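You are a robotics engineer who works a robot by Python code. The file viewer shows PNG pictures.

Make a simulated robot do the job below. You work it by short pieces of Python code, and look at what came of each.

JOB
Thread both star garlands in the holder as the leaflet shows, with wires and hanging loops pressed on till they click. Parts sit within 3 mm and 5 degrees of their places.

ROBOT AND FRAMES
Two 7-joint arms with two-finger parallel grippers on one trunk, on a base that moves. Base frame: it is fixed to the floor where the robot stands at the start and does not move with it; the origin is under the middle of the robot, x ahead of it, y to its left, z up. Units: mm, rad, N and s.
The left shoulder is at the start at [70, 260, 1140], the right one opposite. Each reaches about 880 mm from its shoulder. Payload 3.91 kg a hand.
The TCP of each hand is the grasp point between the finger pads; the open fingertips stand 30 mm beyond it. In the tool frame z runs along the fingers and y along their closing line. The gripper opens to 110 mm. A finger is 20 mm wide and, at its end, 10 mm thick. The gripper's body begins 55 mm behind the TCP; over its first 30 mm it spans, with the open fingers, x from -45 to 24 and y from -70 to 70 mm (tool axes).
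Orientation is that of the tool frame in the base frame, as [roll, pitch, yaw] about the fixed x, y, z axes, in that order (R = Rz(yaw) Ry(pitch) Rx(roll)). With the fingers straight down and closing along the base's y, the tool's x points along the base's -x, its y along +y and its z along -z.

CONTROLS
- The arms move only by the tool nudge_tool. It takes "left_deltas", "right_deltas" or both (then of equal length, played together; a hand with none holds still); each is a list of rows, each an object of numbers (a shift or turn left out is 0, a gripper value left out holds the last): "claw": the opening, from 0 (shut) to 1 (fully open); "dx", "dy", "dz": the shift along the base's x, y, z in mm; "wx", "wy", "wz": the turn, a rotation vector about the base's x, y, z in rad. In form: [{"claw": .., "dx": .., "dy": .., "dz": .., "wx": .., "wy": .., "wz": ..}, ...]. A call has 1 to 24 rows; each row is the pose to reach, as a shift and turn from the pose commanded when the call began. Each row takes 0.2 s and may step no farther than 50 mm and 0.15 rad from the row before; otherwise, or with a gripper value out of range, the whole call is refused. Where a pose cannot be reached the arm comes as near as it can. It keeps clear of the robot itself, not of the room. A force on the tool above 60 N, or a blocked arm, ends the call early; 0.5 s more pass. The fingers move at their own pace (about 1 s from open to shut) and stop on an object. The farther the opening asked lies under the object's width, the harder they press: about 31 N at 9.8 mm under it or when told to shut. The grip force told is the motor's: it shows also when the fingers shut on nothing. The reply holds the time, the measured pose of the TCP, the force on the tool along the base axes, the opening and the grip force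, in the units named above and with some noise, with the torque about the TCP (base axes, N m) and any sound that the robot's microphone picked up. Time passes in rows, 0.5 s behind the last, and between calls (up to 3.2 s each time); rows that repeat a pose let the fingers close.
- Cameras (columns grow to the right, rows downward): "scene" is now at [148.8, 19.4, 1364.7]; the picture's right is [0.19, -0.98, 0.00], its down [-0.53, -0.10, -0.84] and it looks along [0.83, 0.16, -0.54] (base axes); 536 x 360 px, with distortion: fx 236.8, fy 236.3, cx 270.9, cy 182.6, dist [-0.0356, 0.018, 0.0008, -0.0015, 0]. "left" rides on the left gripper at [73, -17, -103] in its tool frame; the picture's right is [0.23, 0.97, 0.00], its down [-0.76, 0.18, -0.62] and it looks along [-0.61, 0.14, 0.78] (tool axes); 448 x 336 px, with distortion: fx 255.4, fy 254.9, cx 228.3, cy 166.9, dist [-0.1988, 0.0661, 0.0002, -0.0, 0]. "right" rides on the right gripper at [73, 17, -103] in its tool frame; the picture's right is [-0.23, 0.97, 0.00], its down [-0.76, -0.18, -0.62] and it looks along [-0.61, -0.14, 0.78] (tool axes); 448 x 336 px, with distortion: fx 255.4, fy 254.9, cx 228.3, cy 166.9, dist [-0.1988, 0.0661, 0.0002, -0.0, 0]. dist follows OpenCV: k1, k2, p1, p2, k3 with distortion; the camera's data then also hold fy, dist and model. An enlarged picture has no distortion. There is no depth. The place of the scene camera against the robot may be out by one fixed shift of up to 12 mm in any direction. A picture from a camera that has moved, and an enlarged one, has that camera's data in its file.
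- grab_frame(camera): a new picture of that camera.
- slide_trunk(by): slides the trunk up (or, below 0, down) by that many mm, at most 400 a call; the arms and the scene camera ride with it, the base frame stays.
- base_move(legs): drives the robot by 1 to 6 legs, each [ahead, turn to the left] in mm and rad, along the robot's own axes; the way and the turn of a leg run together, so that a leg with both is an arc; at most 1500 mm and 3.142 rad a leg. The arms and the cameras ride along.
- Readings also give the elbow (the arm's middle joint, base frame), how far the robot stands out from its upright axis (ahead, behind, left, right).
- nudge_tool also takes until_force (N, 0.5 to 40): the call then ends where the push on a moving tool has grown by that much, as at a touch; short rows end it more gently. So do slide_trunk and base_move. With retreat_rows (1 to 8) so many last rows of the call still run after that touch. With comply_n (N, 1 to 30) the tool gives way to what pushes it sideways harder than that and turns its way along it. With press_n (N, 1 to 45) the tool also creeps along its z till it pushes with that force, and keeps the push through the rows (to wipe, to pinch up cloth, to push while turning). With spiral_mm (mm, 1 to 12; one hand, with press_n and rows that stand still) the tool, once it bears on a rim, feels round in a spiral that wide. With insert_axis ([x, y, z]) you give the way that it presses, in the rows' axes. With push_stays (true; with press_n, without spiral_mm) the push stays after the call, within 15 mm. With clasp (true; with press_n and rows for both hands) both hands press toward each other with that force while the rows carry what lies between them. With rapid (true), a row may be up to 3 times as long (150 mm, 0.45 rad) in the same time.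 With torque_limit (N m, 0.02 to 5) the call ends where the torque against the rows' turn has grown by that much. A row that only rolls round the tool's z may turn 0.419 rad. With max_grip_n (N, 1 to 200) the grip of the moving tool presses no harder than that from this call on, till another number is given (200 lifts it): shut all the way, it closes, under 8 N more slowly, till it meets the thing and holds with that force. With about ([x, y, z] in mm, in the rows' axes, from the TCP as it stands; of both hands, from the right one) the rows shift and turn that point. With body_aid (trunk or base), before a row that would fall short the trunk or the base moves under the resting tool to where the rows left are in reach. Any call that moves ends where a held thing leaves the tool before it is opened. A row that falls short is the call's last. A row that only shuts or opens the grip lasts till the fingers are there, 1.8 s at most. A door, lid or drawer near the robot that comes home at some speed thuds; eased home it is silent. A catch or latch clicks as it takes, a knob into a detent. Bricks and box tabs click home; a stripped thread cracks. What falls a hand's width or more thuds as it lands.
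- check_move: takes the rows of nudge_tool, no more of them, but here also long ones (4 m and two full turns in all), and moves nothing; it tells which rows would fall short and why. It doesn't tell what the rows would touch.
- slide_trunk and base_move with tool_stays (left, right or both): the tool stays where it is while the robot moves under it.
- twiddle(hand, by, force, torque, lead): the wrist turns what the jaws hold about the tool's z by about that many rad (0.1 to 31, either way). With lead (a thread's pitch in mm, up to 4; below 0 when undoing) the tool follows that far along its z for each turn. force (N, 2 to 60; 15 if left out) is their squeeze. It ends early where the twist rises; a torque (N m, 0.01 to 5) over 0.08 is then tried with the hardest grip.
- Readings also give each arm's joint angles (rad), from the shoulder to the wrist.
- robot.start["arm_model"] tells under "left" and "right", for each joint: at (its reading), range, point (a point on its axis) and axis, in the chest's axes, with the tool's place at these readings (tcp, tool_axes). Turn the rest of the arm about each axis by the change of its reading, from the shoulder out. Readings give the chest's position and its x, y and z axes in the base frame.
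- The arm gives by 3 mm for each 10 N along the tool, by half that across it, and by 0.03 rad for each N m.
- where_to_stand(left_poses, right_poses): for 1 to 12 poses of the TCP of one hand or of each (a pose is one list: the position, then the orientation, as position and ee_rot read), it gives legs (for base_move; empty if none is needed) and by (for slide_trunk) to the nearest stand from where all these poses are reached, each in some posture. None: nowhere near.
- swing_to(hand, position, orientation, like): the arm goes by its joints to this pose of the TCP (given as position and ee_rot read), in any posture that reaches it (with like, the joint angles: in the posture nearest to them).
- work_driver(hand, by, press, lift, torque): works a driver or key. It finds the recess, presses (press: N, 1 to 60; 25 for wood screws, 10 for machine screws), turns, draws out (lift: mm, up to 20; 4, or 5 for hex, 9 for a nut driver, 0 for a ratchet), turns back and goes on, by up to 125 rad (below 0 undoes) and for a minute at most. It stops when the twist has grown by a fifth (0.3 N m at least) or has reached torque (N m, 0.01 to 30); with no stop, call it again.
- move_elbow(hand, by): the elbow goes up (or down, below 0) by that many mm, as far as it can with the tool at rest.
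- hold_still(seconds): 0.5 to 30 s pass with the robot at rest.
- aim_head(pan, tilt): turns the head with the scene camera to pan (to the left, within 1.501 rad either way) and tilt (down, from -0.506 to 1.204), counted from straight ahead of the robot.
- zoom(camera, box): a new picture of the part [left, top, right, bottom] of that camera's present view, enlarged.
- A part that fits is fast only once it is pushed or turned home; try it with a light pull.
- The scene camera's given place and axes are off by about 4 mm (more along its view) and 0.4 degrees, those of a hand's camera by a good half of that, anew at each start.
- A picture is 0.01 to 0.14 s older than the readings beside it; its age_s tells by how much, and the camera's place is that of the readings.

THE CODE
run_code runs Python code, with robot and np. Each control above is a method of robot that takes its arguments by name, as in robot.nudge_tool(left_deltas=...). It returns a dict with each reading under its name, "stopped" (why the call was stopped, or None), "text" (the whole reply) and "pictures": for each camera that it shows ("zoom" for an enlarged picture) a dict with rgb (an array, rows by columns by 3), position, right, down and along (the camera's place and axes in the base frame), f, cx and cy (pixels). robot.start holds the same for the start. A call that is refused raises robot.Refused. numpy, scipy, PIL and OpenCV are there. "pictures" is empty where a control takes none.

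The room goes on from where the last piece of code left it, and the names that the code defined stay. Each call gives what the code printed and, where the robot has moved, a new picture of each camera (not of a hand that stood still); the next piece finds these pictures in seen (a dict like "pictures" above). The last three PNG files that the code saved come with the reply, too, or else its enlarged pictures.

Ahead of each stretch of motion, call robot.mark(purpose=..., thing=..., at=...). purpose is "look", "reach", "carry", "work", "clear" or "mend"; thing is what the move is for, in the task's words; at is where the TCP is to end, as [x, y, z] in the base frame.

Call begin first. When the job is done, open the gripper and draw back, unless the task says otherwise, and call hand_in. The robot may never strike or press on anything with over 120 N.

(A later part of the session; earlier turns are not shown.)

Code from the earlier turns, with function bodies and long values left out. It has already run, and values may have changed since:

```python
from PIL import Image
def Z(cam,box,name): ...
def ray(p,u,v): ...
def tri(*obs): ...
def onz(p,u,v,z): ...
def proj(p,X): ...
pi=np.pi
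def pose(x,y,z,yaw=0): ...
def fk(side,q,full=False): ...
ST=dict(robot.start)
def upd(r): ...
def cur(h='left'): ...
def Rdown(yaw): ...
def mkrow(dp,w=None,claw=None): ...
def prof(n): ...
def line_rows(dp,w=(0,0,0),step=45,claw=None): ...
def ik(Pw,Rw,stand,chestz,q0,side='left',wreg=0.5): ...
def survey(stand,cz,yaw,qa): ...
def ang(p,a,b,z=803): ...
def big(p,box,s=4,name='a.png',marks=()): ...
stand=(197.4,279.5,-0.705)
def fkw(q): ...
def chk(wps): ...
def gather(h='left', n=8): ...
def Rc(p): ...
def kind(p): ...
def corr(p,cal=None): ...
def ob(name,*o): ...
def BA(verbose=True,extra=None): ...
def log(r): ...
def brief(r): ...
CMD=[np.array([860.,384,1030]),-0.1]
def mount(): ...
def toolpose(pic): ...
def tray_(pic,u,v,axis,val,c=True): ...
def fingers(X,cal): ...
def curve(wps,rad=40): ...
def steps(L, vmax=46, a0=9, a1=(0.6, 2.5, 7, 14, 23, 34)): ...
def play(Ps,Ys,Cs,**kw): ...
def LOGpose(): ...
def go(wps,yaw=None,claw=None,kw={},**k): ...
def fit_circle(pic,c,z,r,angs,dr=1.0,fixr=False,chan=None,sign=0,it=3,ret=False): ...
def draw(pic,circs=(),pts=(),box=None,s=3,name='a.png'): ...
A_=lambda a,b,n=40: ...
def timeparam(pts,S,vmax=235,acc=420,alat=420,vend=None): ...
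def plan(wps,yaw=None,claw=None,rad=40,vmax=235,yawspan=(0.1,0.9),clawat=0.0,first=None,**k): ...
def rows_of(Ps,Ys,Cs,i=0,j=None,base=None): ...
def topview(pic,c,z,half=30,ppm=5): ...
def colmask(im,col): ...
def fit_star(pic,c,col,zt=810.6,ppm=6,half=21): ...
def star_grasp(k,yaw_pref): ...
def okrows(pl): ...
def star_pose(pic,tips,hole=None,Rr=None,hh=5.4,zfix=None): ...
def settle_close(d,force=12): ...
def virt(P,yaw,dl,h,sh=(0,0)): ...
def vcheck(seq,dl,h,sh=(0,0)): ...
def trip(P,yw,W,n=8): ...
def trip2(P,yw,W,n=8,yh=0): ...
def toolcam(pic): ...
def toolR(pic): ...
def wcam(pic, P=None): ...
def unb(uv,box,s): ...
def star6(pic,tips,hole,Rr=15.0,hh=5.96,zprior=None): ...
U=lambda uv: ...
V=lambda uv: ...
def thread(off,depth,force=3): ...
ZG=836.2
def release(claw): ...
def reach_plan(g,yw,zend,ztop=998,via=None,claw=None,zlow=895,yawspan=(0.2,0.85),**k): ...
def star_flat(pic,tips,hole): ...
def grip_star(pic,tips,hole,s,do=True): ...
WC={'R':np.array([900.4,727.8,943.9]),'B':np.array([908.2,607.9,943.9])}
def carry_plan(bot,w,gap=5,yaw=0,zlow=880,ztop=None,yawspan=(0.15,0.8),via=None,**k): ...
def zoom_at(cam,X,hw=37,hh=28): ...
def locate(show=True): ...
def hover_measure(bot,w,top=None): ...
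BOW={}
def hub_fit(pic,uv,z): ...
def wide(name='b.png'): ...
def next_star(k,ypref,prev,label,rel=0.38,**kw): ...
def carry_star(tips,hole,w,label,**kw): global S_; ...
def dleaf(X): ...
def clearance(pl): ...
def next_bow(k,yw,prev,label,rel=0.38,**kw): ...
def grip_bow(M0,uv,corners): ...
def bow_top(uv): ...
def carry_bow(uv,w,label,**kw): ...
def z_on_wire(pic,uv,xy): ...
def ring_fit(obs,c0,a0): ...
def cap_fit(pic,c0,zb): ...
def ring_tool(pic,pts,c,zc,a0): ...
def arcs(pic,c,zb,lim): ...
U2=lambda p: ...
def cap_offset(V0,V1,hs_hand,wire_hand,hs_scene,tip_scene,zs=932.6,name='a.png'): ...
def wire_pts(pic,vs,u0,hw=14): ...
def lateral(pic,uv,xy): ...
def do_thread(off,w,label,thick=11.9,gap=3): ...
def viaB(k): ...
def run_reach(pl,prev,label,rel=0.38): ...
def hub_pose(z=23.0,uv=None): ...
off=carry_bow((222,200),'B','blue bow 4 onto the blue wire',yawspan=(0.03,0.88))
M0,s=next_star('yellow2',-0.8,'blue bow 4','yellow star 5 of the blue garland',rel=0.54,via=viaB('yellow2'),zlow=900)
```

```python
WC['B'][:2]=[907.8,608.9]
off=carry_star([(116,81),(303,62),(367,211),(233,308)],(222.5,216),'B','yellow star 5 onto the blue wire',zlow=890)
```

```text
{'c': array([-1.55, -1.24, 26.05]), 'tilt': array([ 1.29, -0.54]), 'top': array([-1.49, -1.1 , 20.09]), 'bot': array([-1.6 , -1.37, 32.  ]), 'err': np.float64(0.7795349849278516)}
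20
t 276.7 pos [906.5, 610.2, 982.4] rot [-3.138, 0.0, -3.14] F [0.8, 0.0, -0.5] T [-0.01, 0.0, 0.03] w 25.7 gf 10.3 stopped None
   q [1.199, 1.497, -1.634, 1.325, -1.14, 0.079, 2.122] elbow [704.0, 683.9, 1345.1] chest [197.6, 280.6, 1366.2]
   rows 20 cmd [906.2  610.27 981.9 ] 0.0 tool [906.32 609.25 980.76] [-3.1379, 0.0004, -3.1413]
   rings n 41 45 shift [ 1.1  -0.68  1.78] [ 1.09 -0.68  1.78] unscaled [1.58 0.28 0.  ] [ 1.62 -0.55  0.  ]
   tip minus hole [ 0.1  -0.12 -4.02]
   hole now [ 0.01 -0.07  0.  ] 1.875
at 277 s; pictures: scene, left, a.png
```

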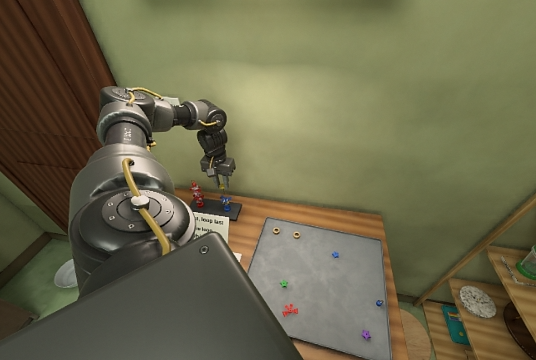

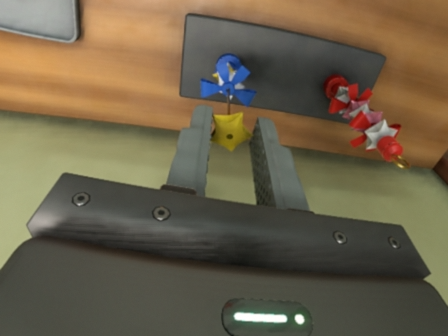

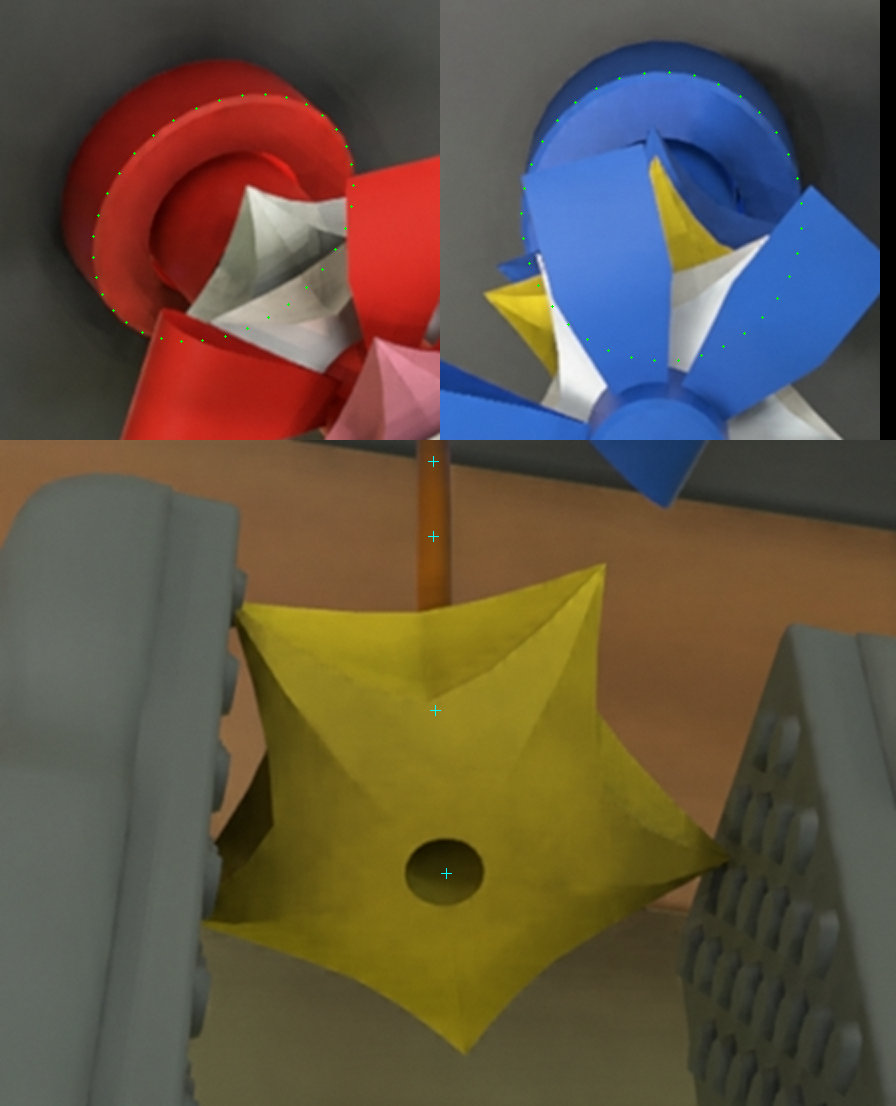

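```python
r=do_thread(off,'B','thread yellow star 5 on the blue wire')
```

```text
t 280.3 pos [907.7, 611.0, 926.4] rot [-3.138, 0.0, -3.14] F [0.1, 0.3, -0.6] T [-0.02, 0.0, 0.01] w 25.7 gf 9.7 stopped None
   q [1.065, 1.417, -1.682, 1.232, -0.963, 0.124, 2.135] elbow [715.5, 663.6, 1318.1] chest [197.7, 280.6, 1366.3]
   cmd [906.3  610.15 925.88]
a.png (333, 448, 3) {'position': array([ 834.4,  592.9, 1030.7]), 'right': array([-0.23,  0.97, -0.  ]), 'down': array([0.76, 0.18, 0.62]), 'along': array([ 0.61,  0.14, -0.78]), 'f': 915.6, 'cx': 208.1, 'cy': 303.2, 'age_s': 0.047}
at 280 s; pictures: scene, left, a.png
```

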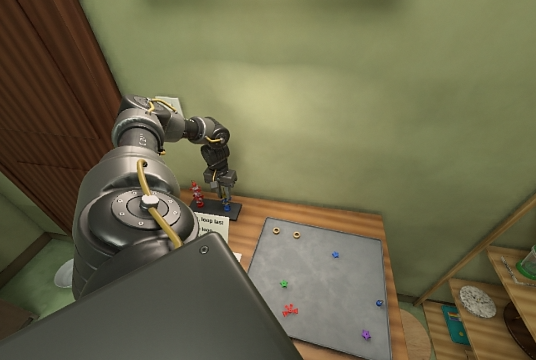

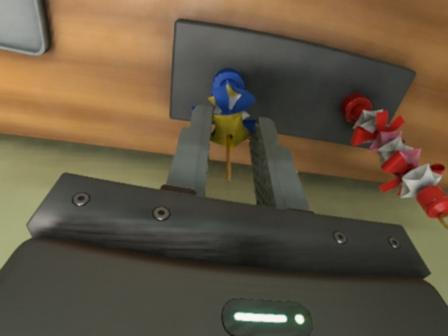

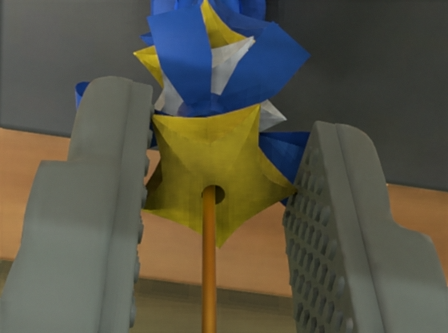

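```python
M0,s=next_star('blue2',-0.55,'yellow star 5','blue star 6 of the blue garland',via=viaB('blue2'),zlow=890)
```

```text
blue2 [808.04 154.53] -0.568 -1
19
released 41.6 [0.5, -0.8, 0.3]
t 284.9 pos [808.1, 155.2, 839.3] rot [3.139, 0.0, 2.577] F [-0.9, 0.2, 0.1] T [-0.02, -0.03, -0.01] w 41.6 gf 0.1 stopped None
   q [1.161, 0.515, -1.763, 1.15, -1.066, -0.169, 2.339] elbow [763.2, 352.6, 1221.9] chest [196.1, 281.2, 1366.2]
   rows 19 cmd [808.04 154.53 840.2 ] -0.568 tool [808.38 155.32 840.7 ] [3.1371, 0.0002, 2.5789]
a.png (333, 448, 3) {'position': array([737.4, 178.9, 945.6]), 'right': array([0.33, 0.94, 0.  ]), 'down': array([ 0.74, -0.26,  0.62]), 'along': array([ 0.59, -0.2 , -0.78]), 'f': 1209.4, 'cx': 190.9, 'cy': 374.9, 'age_s': 0.04}
at 285 s; pictures: scene, left, b.png, a.png
```

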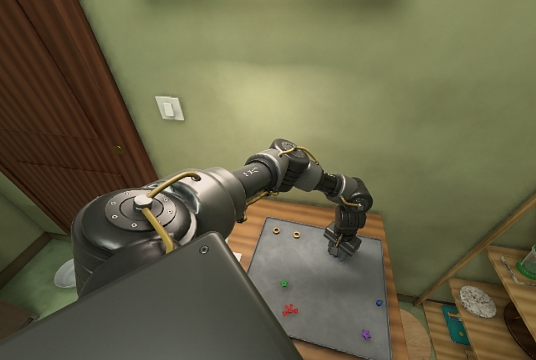

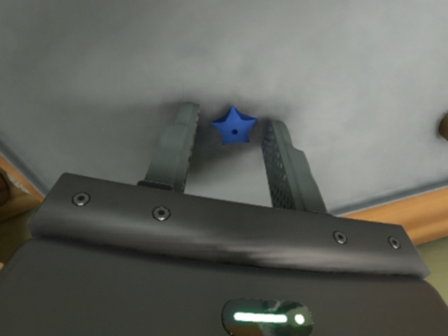

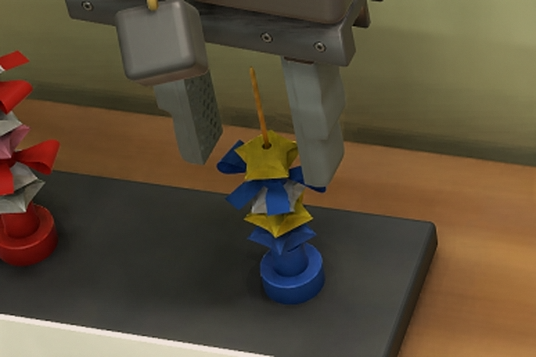

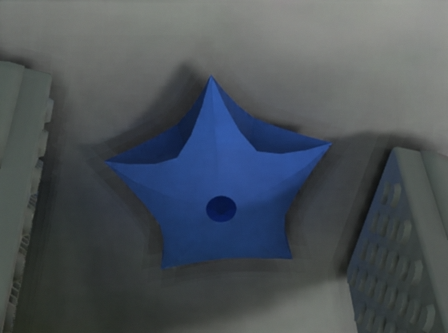

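```python
r=grip_star(M0,[(211,74),(333,143),(293,259),(162,269),(104,161)],(220.5,208.5),s);M2=Z('left',[200,102,260,156],'a.png')
```

```text
star in tool [ 0.12  1.52 29.71] hh 5.89 turn off deg -0.0 err 1.01
shift [-0.04  0.16 -4.01]
t 287.0 pos [809.2, 153.9, 835.6] rot [3.139, 0.0, 2.577] F [-0.5, -0.3, 0.5] T [0.02, 0.02, 0.02] w 25.7 gf 11.0 stopped None
   q [1.154, 0.51, -1.763, 1.136, -1.059, -0.168, 2.328] elbow [762.4, 351.3, 1219.2] chest [196.0, 281.1, 1366.2]
   tool [808.56 155.17 835.52]
a.png (333, 448, 3) {'position': array([737.8, 179.1, 940.5]), 'right': array([0.33, 0.94, 0.  ]), 'down': array([ 0.74, -0.26,  0.62]), 'along': array([ 0.59, -0.2 , -0.78]), 'f': 1540.4, 'cx': 213.4, 'cy': 398.7, 'age_s': 0.023}
at 287 s; pictures: scene, left, a.png
```

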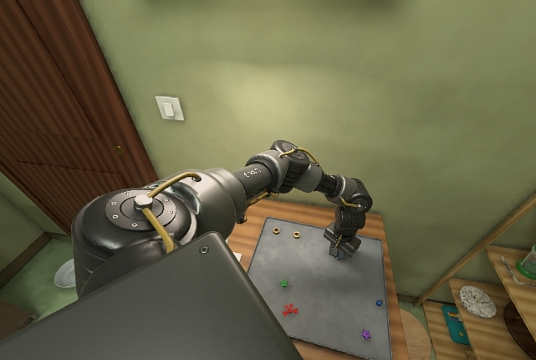

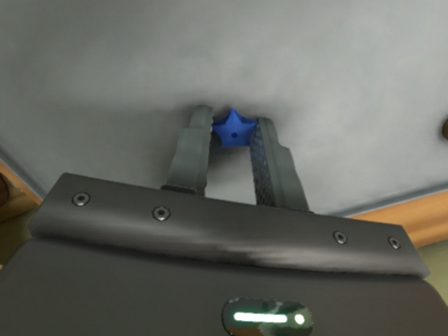

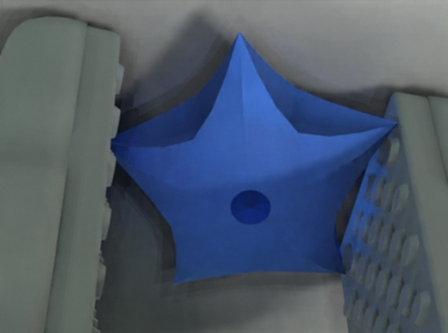

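```python
off=carry_star([(239,31),(399,123),(347,273),(174,284)],(250.5,207),'B','blue star 6 onto the blue wire')
```

```text
{'c': array([ 0.69,  1.3 , 25.04]), 'tilt': array([-2.1 ,  0.17]), 'top': array([ 0.67,  1.09, 19.08]), 'bot': array([ 0.71,  1.52, 30.99]), 'err': np.float64(0.6622510927721947)}
16
t 290.5 pos [909.0, 607.5, 983.5] rot [-3.138, 0.0, 3.137] F [0.4, 0.8, 0.6] T [0.03, 0.02, 0.0] w 25.7 gf 9.6 stopped None
   q [1.22, 1.489, -1.655, 1.323, -1.14, 0.075, 2.124] elbow [708.4, 681.1, 1343.1] chest [196.8, 280.8, 1366.3]
   rows 16 cmd [908.51 607.38 980.89] 0.0 tool [907.66 606.23 980.66] [-3.1402, 0.0007, 3.1378]
   rings n 38 39 shift [1.29 0.15 3.12] [1.32 0.16 3.12] unscaled [2.1  1.87 0.  ] [2.22 0.42 0.  ]
   tip minus hole [ 0.13  0.44 -4.78]
   hole now [-0.   -0.04  0.  ] 1.873
at 291 s; pictures: scene, left, a.png
```

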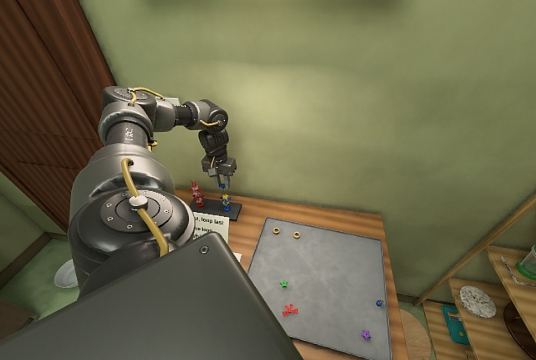

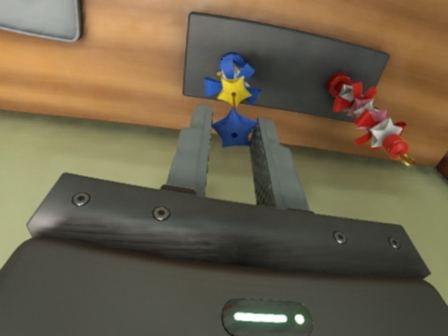

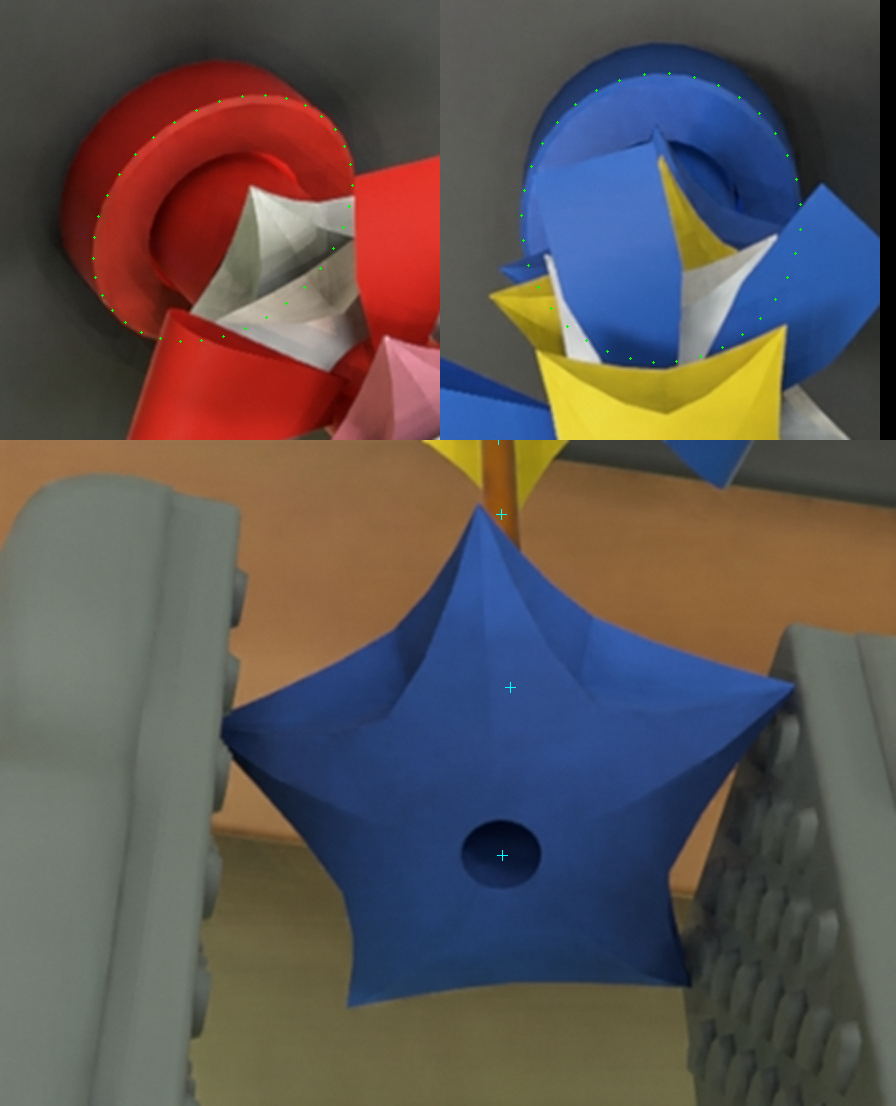

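```python
r=do_thread(off+[0,0.15,0],'B','thread blue star 6 on the blue wire')
g=BOW['rbow2'][0];yw=0.461-pi
pl=reach_plan(g,yw,ZG+4,claw=0.56,via=[(890,540,998),(790,310,925)],zlow=885,yawspan=(0.02,0.92));print(len(pl[0]),clearance(pl));print(np.c_[pl[0],pl[1]].round(2))
print(okrows(pl))
```

```text
t 293.6 pos [909.3, 607.3, 936.6] rot [-3.138, 0.0, 3.137] F [-0.5, 0.4, -0.1] T [0.0, -0.01, -0.03] w 25.7 gf 10.2 stopped None
   q [1.112, 1.428, -1.693, 1.248, -0.998, 0.113, 2.129] elbow [713.7, 667.2, 1327.8] chest [196.9, 280.8, 1366.3]
   cmd [908.64 607.96 936.01]
a.png (333, 448, 3) {'position': array([ 836.6,  591.3, 1041.1]), 'right': array([-0.22,  0.97, -0.  ]), 'down': array([0.76, 0.18, 0.62]), 'along': array([ 0.61,  0.14, -0.78]), 'f': 915.6, 'cx': 208.1, 'cy': 303.2, 'age_s': 0.026}
23 (np.float64(61.5), array([833., 408., 956.]), array([  80.,  -19., -113.,   30.]))
[[908.64 607.96 946.33  -0.05]
 [908.64 607.96 974.51  -0.16]
 [906.43 599.89 992.55  -0.27]
 [898.96 572.71 997.97  -0.4 ]
 [888.3  541.1  994.04  -0.52]
 [876.34 510.48 987.    -0.66]
 [863.87 480.37 978.68  -0.79]
 [851.12 450.6  969.61  -0.93]
 [838.25 420.98 960.22  -1.08]
 [825.38 391.36 950.82  -1.22]
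 [811.94 362.03 941.41  -1.37]
 [791.92 336.86 932.    -1.51]
 [765.47 318.19 923.2   -1.66]
 [735.48 305.31 915.3   -1.8 ]
 [703.7  296.94 908.24  -1.94]
 [671.15 291.47 901.78  -2.08]
 [638.53 286.39 895.41  -2.21]
 [606.23 281.35 888.47  -2.33]
 [587.94 278.5  872.41  -2.45]
 [585.27 278.08 852.36  -2.56]
 [585.27 278.08 844.23  -2.66]
 [585.27 278.08 841.2   -2.68]
 [585.27 278.08 840.2   -2.68]]
True
at 294 s; pictures: scene, left, a.png
```

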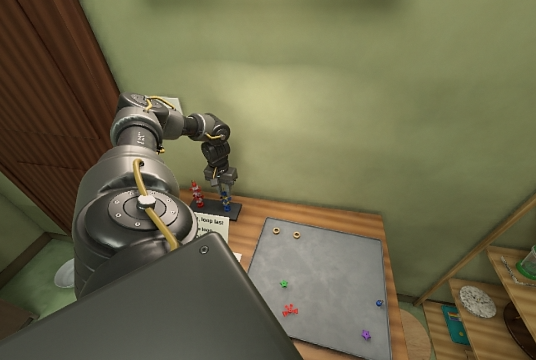

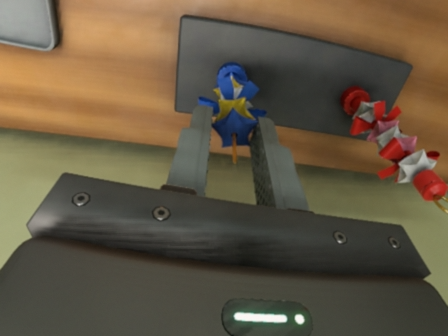

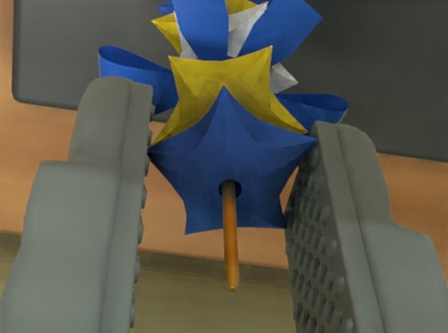

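```python
r=run_reach(pl,'blue star 6','red bow 7 of the blue garland')
M0=Z('left',[170,75,295,168],'a.png')
q=np.array(ST['left_joint angles']);p_,R_,pts=fkw(q);print(pts[3:6].round(),dleaf(pts[3]+np.outer(np.linspace(0,1,30),pts[4]-pts[3])).min())
```

```text
released 41.5 [-0.5, 0.0, 0.4]
t 299.2 pos [584.9, 279.3, 840.4] rot [-3.137, 0.001, 0.464] F [0.1, -0.3, -0.4] T [-0.01, 0.01, 0.0] w 61.5 gf 0.2 stopped None
   q [1.035, 0.672, -1.967, 2.051, -1.068, -0.696, 0.88] elbow [758.4, 423.8, 1196.8] chest [196.7, 280.9, 1366.0]
   rows 23 cmd [585.27 278.08 840.2 ] -2.681 tool [586.39 277.54 840.31] [-3.1384, 0.0031, 0.4595]
a.png (333, 448, 3) {'position': array([644.2, 325.2, 945.1]), 'right': array([ 0.64, -0.77, -0.  ]), 'down': array([-0.6 , -0.5 ,  0.62]), 'along': array([-0.48, -0.39, -0.78]), 'f': 875.4, 'cx': 208.5, 'cy': 328.7, 'age_s': 0.023}
[[ 757.  425. 1196.]
 [ 631.  259. 1090.]
 [ 586.  279. 1030.]] 147.4615811659983
at 299 s; pictures: scene, left, b.png, a.png
```

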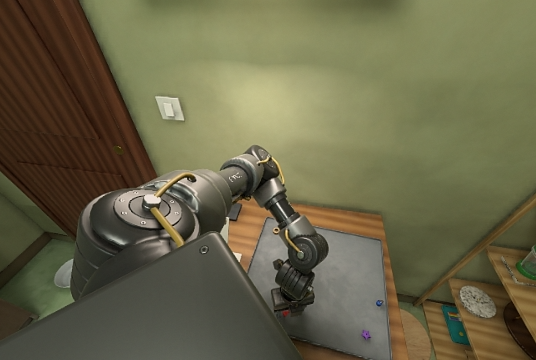

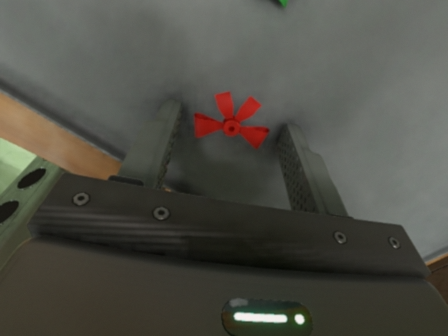

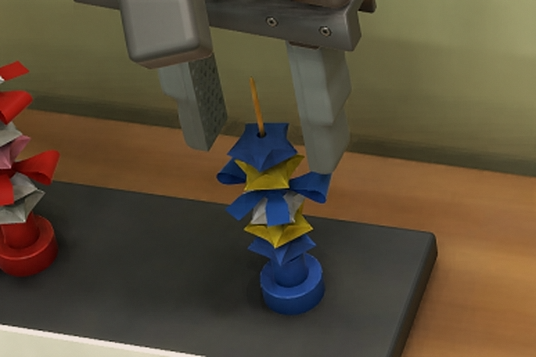

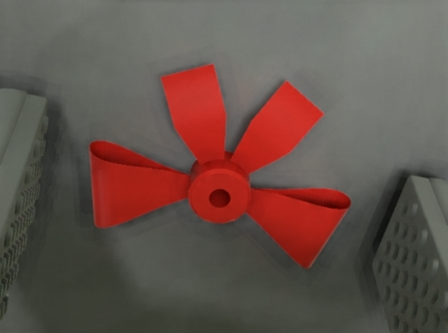

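```python
top,M2=grip_bow(M0,(220,198),[(89,150),(351,203)])
```

```text
hub [-0.75 -0.12 28.03] 28.089526703463534 28.0199624436503 corners [[1.2, -23.7, 32.0], [1.2, 23.8, 32.0]] turn deg 0.010119581601416015
[-0.72 -0.22 -4.23]
t 301.2 pos [584.3, 277.8, 836.3] rot [-3.137, 0.003, 0.465] F [0.2, 0.2, 0.7] T [0.0, 0.01, 0.0] w 46.3 gf 10.8 stopped None
   q [1.026, 0.668, -1.965, 2.037, -1.058, -0.696, 0.866] elbow [753.1, 426.2, 1190.7] chest [196.6, 280.6, 1366.0]
   tool [586.12 276.98 836.  ]
   hub [ 0.43 -0.25 23.6 ] r 1.879 5.422 z by hole 23.72 by rim 23.9
top [ 0.33 -0.22 23.76]
a.png (333, 448, 3) {'position': array([643.7, 324.9, 940.8]), 'right': array([ 0.64, -0.77, -0.  ]), 'down': array([-0.6 , -0.5 ,  0.62]), 'along': array([-0.48, -0.4 , -0.78]), 'f': 1052.8, 'cx': 205.7, 'cy': 348.7, 'age_s': 0.023}
at 301 s; pictures: scene, left, b.png, a.png
```

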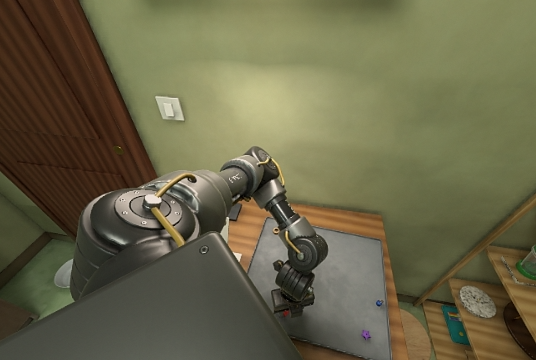

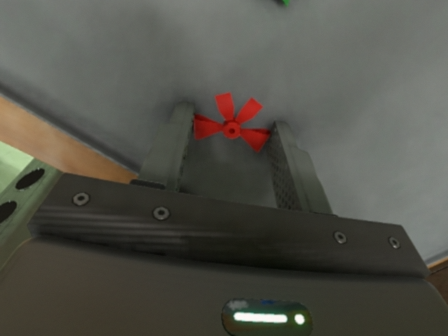

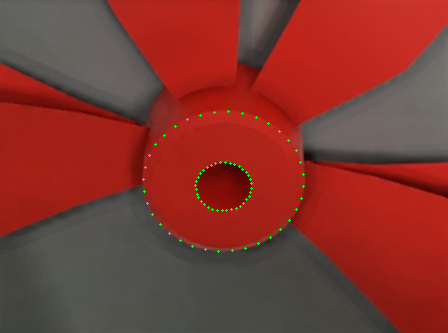

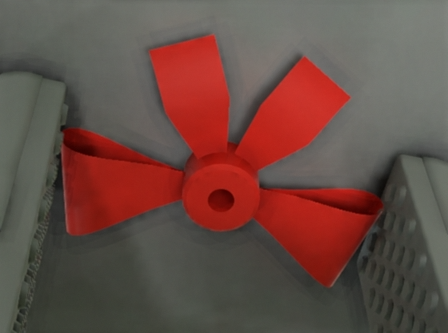

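```python
VV=[(790,310,925),(892,530,997)]
pl=carry_plan([0.3,-0.2,31.8],'B',via=VV,yawspan=(0.03,0.9));print(len(pl[0]),clearance(pl))
off=carry_bow((223,186),'B','red bow 7 onto the blue wire',via=VV,yawspan=(0.03,0.9))
```

```text
24 (np.float64(60.7), array([834., 404., 956.]), array([  80.,  -19., -113.,   30.]))
   hub [ 0.43 -0.25 23.6 ] r 1.877 5.425 z by hole 23.81 by rim 23.83
top [ 0.33 -0.22 23.78]
24 (np.float64(60.7), array([834., 404., 956.]), array([  80.,  -19., -113.,   30.]))
t 306.3 pos [908.7, 608.8, 982.8] rot [3.141, 0.003, -3.138] F [-0.3, -1.3, 0.5] T [-0.02, 0.0, 0.0] w 46.3 gf 10.9 stopped None
   q [1.223, 1.494, -1.653, 1.321, -1.145, 0.077, 2.124] elbow [703.2, 680.8, 1340.8] chest [196.4, 280.6, 1364.6]
   rows 24 cmd [908.13 609.12 981.68] 0.0 tool [909.07 609.69 982.05] [3.1415, 0.0027, -3.1389]
   rings n 42 44 shift [ 1.17 -1.47  1.43] [ 1.23 -1.46  1.43] unscaled [ 1.55 -0.7   0.  ] [ 1.64 -1.36  0.  ]
   tip minus hole [-0.11 -0.78 -4.99]
b.png (333, 448, 3) {'position': array([ 836.2,  592.1, 1086.8]), 'right': array([-0.23,  0.97, -0.  ]), 'down': array([0.76, 0.18, 0.63]), 'along': array([ 0.61,  0.14, -0.78]), 'f': 1052.8, 'cx': 205.7, 'cy': 348.7, 'age_s': 0.023}
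   hub [ 0.45 -0.25 23.6 ] r 1.882 5.41 z by hole 23.49 by rim 24.2
top [ 0.34 -0.22 23.79]
at 306 s; pictures: scene, left, a.png, b.png
```

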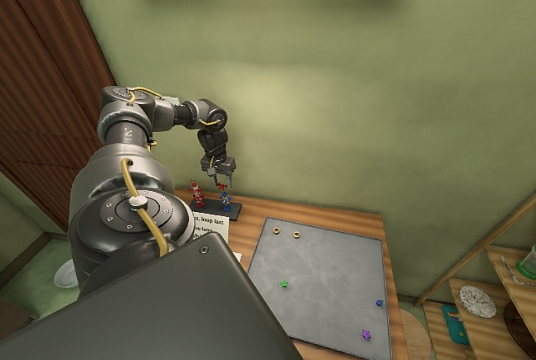

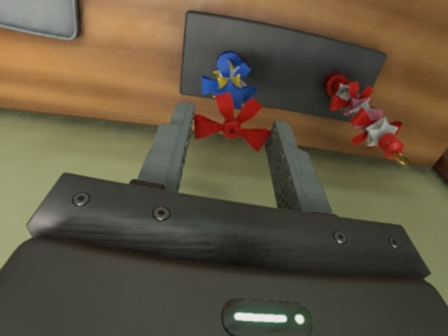

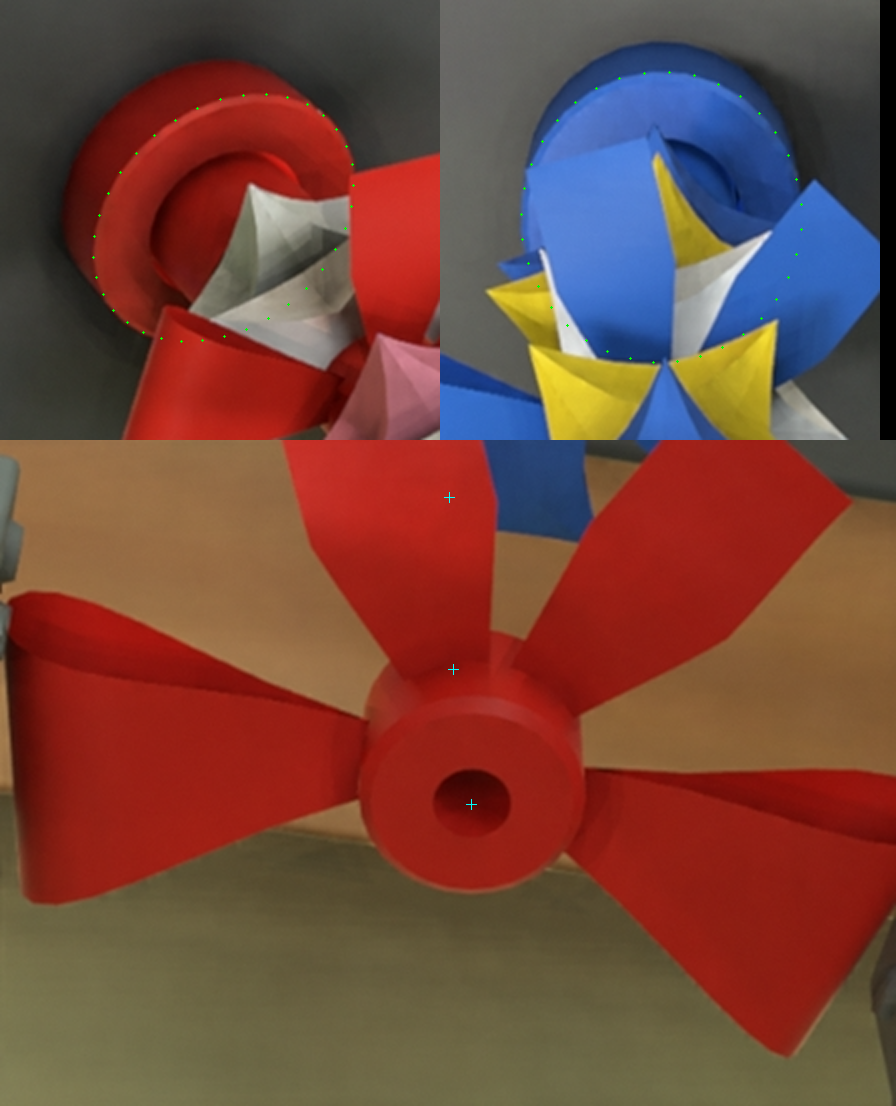

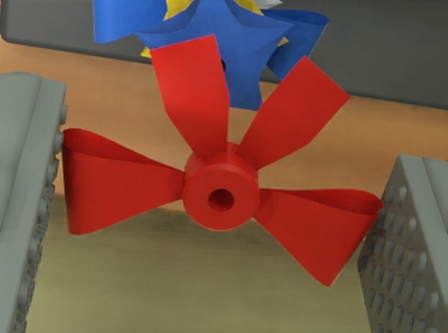

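```python
r=do_thread(off,'B','thread red bow 7 on the blue wire',thick=8)
g,yw,s=star_grasp('white2',-0.86);print(g,yw,s)
p=CMD[0]
pl=plan([(p[0],p[1],998),(890,540,998),(800,335,925),(g[0]+12,345,868),(g[0],g[1],860),(g[0],g[1],ZG+4)],yaw=yw,claw=0.33,clawat=0.3,rad=[22,70,70,45,9],vmax=245,acc=520,alat=520,yawspan=(0.2,0.65))
print(len(pl[0]),clearance(pl),okrows(pl));print(np.c_[pl[0],pl[1]].round(1))
qq=np.array([1.1,1.1,-1.9,1.7,-0.9,-0.3,2.0])
for P_,y_ in zip(pl[0][8:],pl[1][8:]):
    qq,e,pts=ik(P_,Rdown(y_),stand,1365,qq,wreg=3);print(P_.round(),pts[3].round(),round(dleaf(pts[3]+np.outer(np.linspace(0,1,30),pts[4]-pts[3])).min()),round(dleaf(pts[4]+np.outer(np.linspace(0,1,10),pts[5]-pts[4])).min()))
```

```text
t 309.0 pos [907.9, 608.7, 947.8] rot [3.141, 0.002, -3.138] F [-0.2, -0.5, 0.7] T [0.0, 0.02, -0.02] w 46.3 gf 10.6 stopped None
   q [1.14, 1.449, -1.684, 1.274, -1.031, 0.101, 2.136] elbow [711.8, 672.0, 1330.6] chest [196.8, 280.3, 1364.6]
   cmd [908.02 608.34 948.49]
a.png (333, 448, 3) {'position': array([ 835.2,  591.2, 1051.8]), 'right': array([-0.23,  0.97, -0.  ]), 'down': array([0.76, 0.18, 0.63]), 'along': array([ 0.61,  0.14, -0.78]), 'f': 915.6, 'cx': 208.1, 'cy': 303.2, 'age_s': 0.022}
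[614.53 412.78] -0.8621926504851989 -1
19 (np.float64(15.5), array([615., 413., 851.]), array([  24.  ,   56.57, -110.  ,    0.  ])) True
[[908.  608.3 958.5   0. ]
 [907.8 607.4 982.8   0. ]
 [904.  593.1 995.9   0. ]
 [894.2 558.5 996.7  -0. ]
 [878.  515.  987.   -0.1]
 [860.4 472.9 973.8  -0.2]
 [842.3 431.4 959.3  -0.3]
 [824.  390.2 944.6  -0.4]
 [797.8 359.2 929.3  -0.5]
 [758.6 342.7 912.5  -0.6]
 [714.  340.  896.7  -0.7]
 [669.  342.6 882.   -0.8]
 [636.3 352.5 870.7  -0.9]
 [621.4 375.1 864.5  -0.9]
 [616.3 403.1 861.1  -0.9]
 [614.6 412.5 851.7  -0.9]
 [614.5 412.8 844.1  -0.9]
 [614.5 412.8 841.2  -0.9]
 [614.5 412.8 840.2  -0.9]]
[798. 359. 929.] [ 769.  565. 1302.] 204 172
[759. 343. 913.] [ 772.  550. 1288.] 185 161
[714. 340. 897.] [ 771.  541. 1273.] 163 148
[669. 343. 882.] [ 768.  532. 1254.] 142 143
[636. 352. 871.] [ 763.  531. 1239.] 123 138
[621. 375. 864.] [ 756.  550. 1236.] 103 121
[616. 403. 861.] [ 746.  579. 1241.] 83 93
[615. 413. 852.] [ 742.  588. 1239.] 69 80
[615. 413. 844.] [ 740.  587. 1235.] 63 75
[615. 413. 841.] [ 740.  586. 1233.] 61 74
[615. 413. 840.] [ 740.  586. 1233.] 60 74
at 309 s; pictures: scene, left, a.png
```

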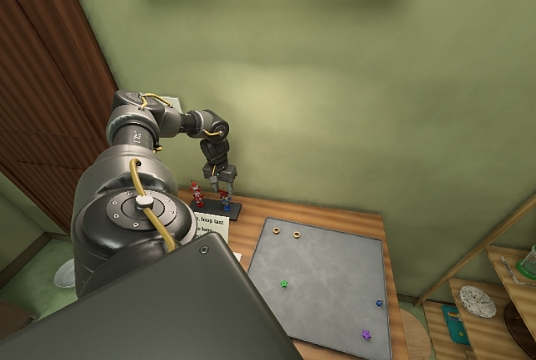

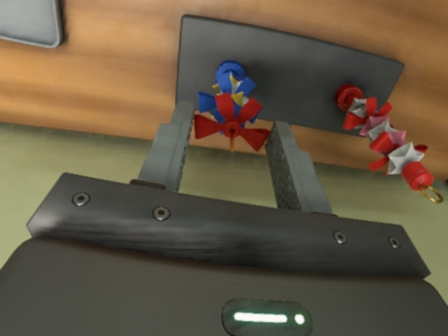

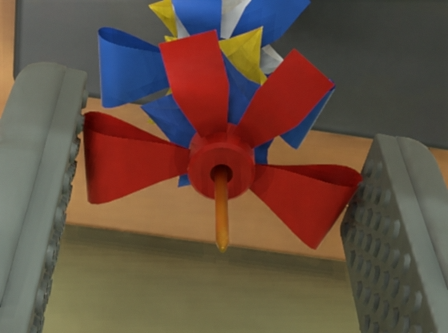

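```python
pl=plan([(p[0],p[1],998),(890,540,998),(800,335,925),(g[0]+12,345,868),(g[0],g[1],859),(g[0],g[1],ZG+4)],yaw=yw,claw=0.33,clawat=0.3,rad=[22,70,70,45,9],vmax=245,acc=520,alat=520,yawspan=(0.18,0.58),vend=(50,50))
print(len(pl[0]),clearance(pl))
LF0=zoom_at('scene',(691,481,1050),24,18)
if okrows(pl) and len(pl[0])<=24:
    r=run_reach(pl,'red bow 7','white star 8 of the blue garland',rel=0.54)
    M0=Z('left',[190,90,280,158],'a.png')
    q=np.array(ST['left_joint angles']);p_,R_,pts=fkw(q);print(pts[3:6].round(),dleaf(pts[3]+np.outer(np.linspace(0,1,30),pts[4]-pts[3])).min())
    LF1=zoom_at('scene',(691,481,1050),24,18);Image.fromarray(np.hstack([LF0['rgb'],LF1['rgb']])).save('c.png')
```

```text
21 (np.float64(15.5), array([615., 412., 851.]), array([  24.  ,   56.57, -110.  ,    0.  ]))
released 59.4 [0.7, 0.6, 0.1]
t 314.2 pos [615.0, 411.3, 842.0] rot [-3.14, -0.002, 2.277] F [-0.1, 0.0, 0.1] T [0.03, 0.02, -0.03] w 36.3 gf 0.1 stopped None
   q [0.86, 1.108, -1.901, 2.135, -0.796, -0.737, 2.185] elbow [738.8, 591.6, 1228.2] chest [196.4, 281.1, 1364.0]
   rows 21 cmd [614.53 412.78 840.2 ] -0.862 tool [616.11 412.47 841.  ] [-3.1413, -0.001, 2.2803]
a.png (333, 448, 3) {'position': array([555.7, 456.2, 946. ]), 'right': array([0.59, 0.81, 0.  ]), 'down': array([ 0.63, -0.46,  0.62]), 'along': array([ 0.5 , -0.37, -0.78]), 'f': 1209.4, 'cx': 190.9, 'cy': 374.9, 'age_s': 0.022}
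[[ 737.  590. 1229.]
 [ 666.  417. 1088.]
 [ 614.  413. 1031.]] 59.93391209553466
at 314 s; pictures: scene, left, b.png, a.png, c.png
```

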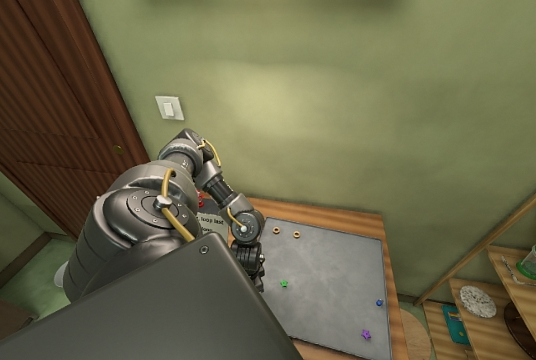

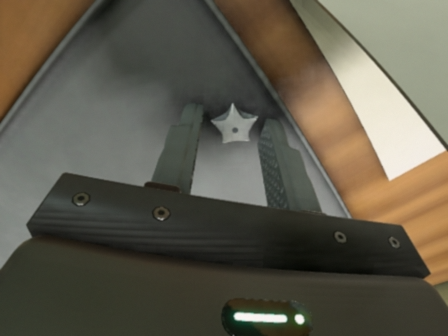

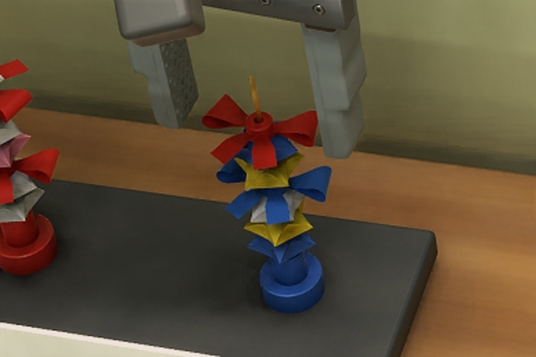

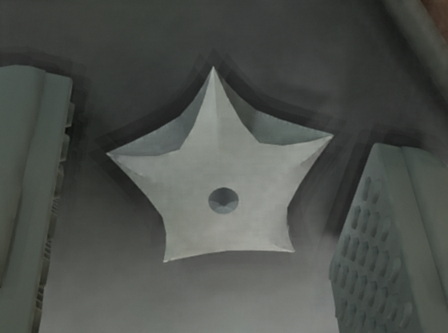

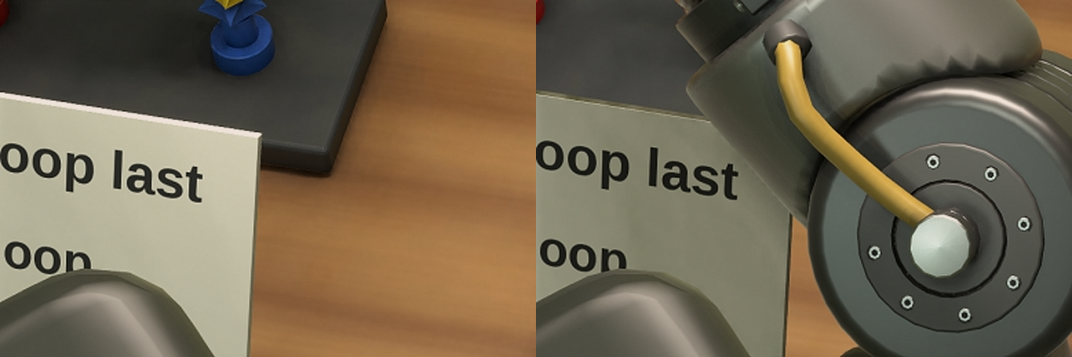

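```python
r=grip_star(M0,[(213,64),(335,135),(295,252),(164,263),(106,153)],(223,200.5),s);M2=Z('left',[200,102,260,156],'a.png')
LF2=zoom_at('scene',(691,481,1050),24,18);Image.fromarray(np.hstack([LF1['rgb'],LF2['rgb']])).save('c.png')
```

```text
star in tool [ 1.33  1.49 29.59] hh 5.86 turn off deg -0.1 err 1.38
shift [-0.81  1.06 -3.89]
t 316.1 pos [614.1, 413.6, 835.5] rot [-3.14, -0.003, 2.277] F [0.3, -0.5, 0.2] T [-0.06, 0.02, -0.02] w 25.6 gf 10.7 stopped None
   q [0.846, 1.107, -1.901, 2.124, -0.777, -0.738, 2.168] elbow [736.7, 590.7, 1228.2] chest [196.4, 281.0, 1364.0]
   tool [613.38 414.29 836.3 ]
a.png (333, 448, 3) {'position': array([553.1, 458. , 941.4]), 'right': array([0.59, 0.81, 0.  ]), 'down': array([ 0.63, -0.46,  0.62]), 'along': array([ 0.5 , -0.37, -0.78]), 'f': 1540.4, 'cx': 213.4, 'cy': 398.7, 'age_s': 0.022}
at 316 s; pictures: scene, left, a.png, c.png
```

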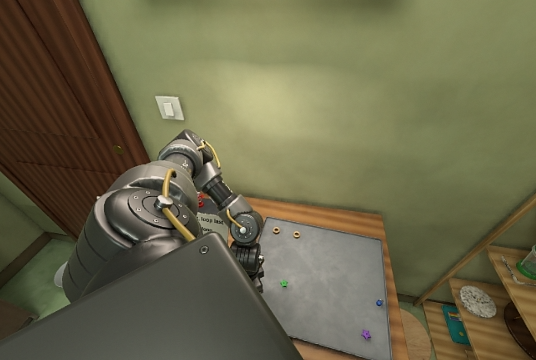

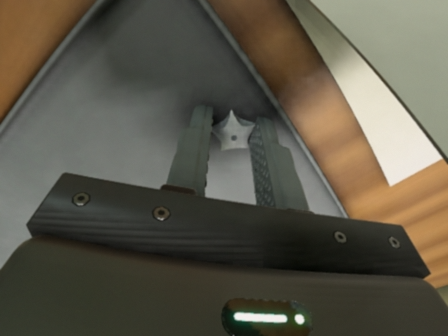

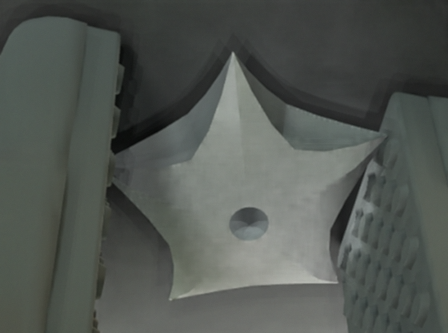

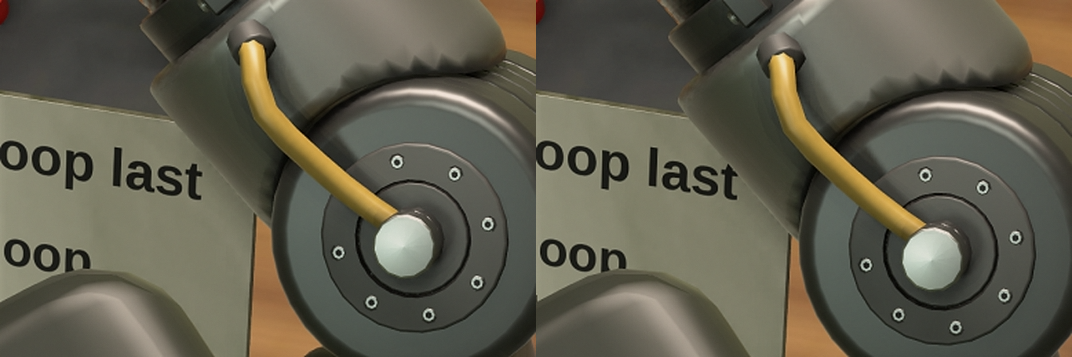

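```python
S_=star6(M2,[(233,49),(387,135),(339,284),(170,301)],(248.5,223),zprior=25.7);print(S_)
p=CMD[0];t=WC['B'][:2]-Rdown(0).apply([S_['bot'][0],S_['bot'][1],0])[:2];ze=WC['B'][2]+S_['bot'][2]+5
pl=plan([(p[0],p[1],854),(p[0]+14,345,870),(800,335,925),(892,530,ze+16),(t[0],t[1],ze+16),(t[0],t[1],ze)],yaw=0,rad=[10,40,70,60,14],vmax=245,acc=480,alat=480,yawspan=(0.3,0.85))
print(len(pl[0]),clearance(pl))
if okrows(pl) and len(pl[0])<=24 and clearance(pl)[0]>12:
    robot.mark(purpose='carry',thing='white star 8 onto the blue wire',at=[float(x) for x in pl[0][-1]])
    r=play(*pl);off,O0=hover_measure(S_['bot'],'B',S_['top'])
    hc=fit_circle(toolcam(O0),S_['top'],S_['top'][2],1.88,A_(0,360),dr=0.5);print('   hole now',hc[0]-S_['top'],round(hc[1],3))
```

```text
{'c': array([-1.77,  1.28, 26.  ]), 'tilt': array([ 1.85, -1.3 ]), 'top': array([-1.63,  1.47, 20.04]), 'bot': array([-1.9 ,  1.09, 31.95]), 'err': np.float64(1.4733802469394277)}
18 (np.float64(15.9), array([614., 414., 845.]), array([  24.  ,   56.57, -110.  ,    0.  ]))
t 320.1 pos [907.2, 607.9, 981.3] rot [-3.14, -0.003, 3.14] F [-0.1, 0.1, 0.5] T [-0.02, 0.02, -0.01] w 25.6 gf 9.9 stopped None
   q [1.246, 1.491, -1.681, 1.325, -1.143, 0.079, 2.126] elbow [705.4, 681.1, 1339.6] chest [196.6, 280.3, 1365.0]
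   rows 18 cmd [905.9  607.81 981.85] 0.0 tool [907.56 608.11 981.12] [3.1403, -0.0011, 3.1401]
   rings n 43 48 shift [ 0.77 -0.77  1.17] [ 0.83 -0.76  1.17] unscaled [ 1.07 -0.13  0.  ] [ 1.18 -0.67  0.  ]
   tip minus hole [-1.12 -0.53 -3.57]
   hole now [-0.06  0.03  0.  ] 1.865
at 320 s; pictures: scene, left, a.png
```

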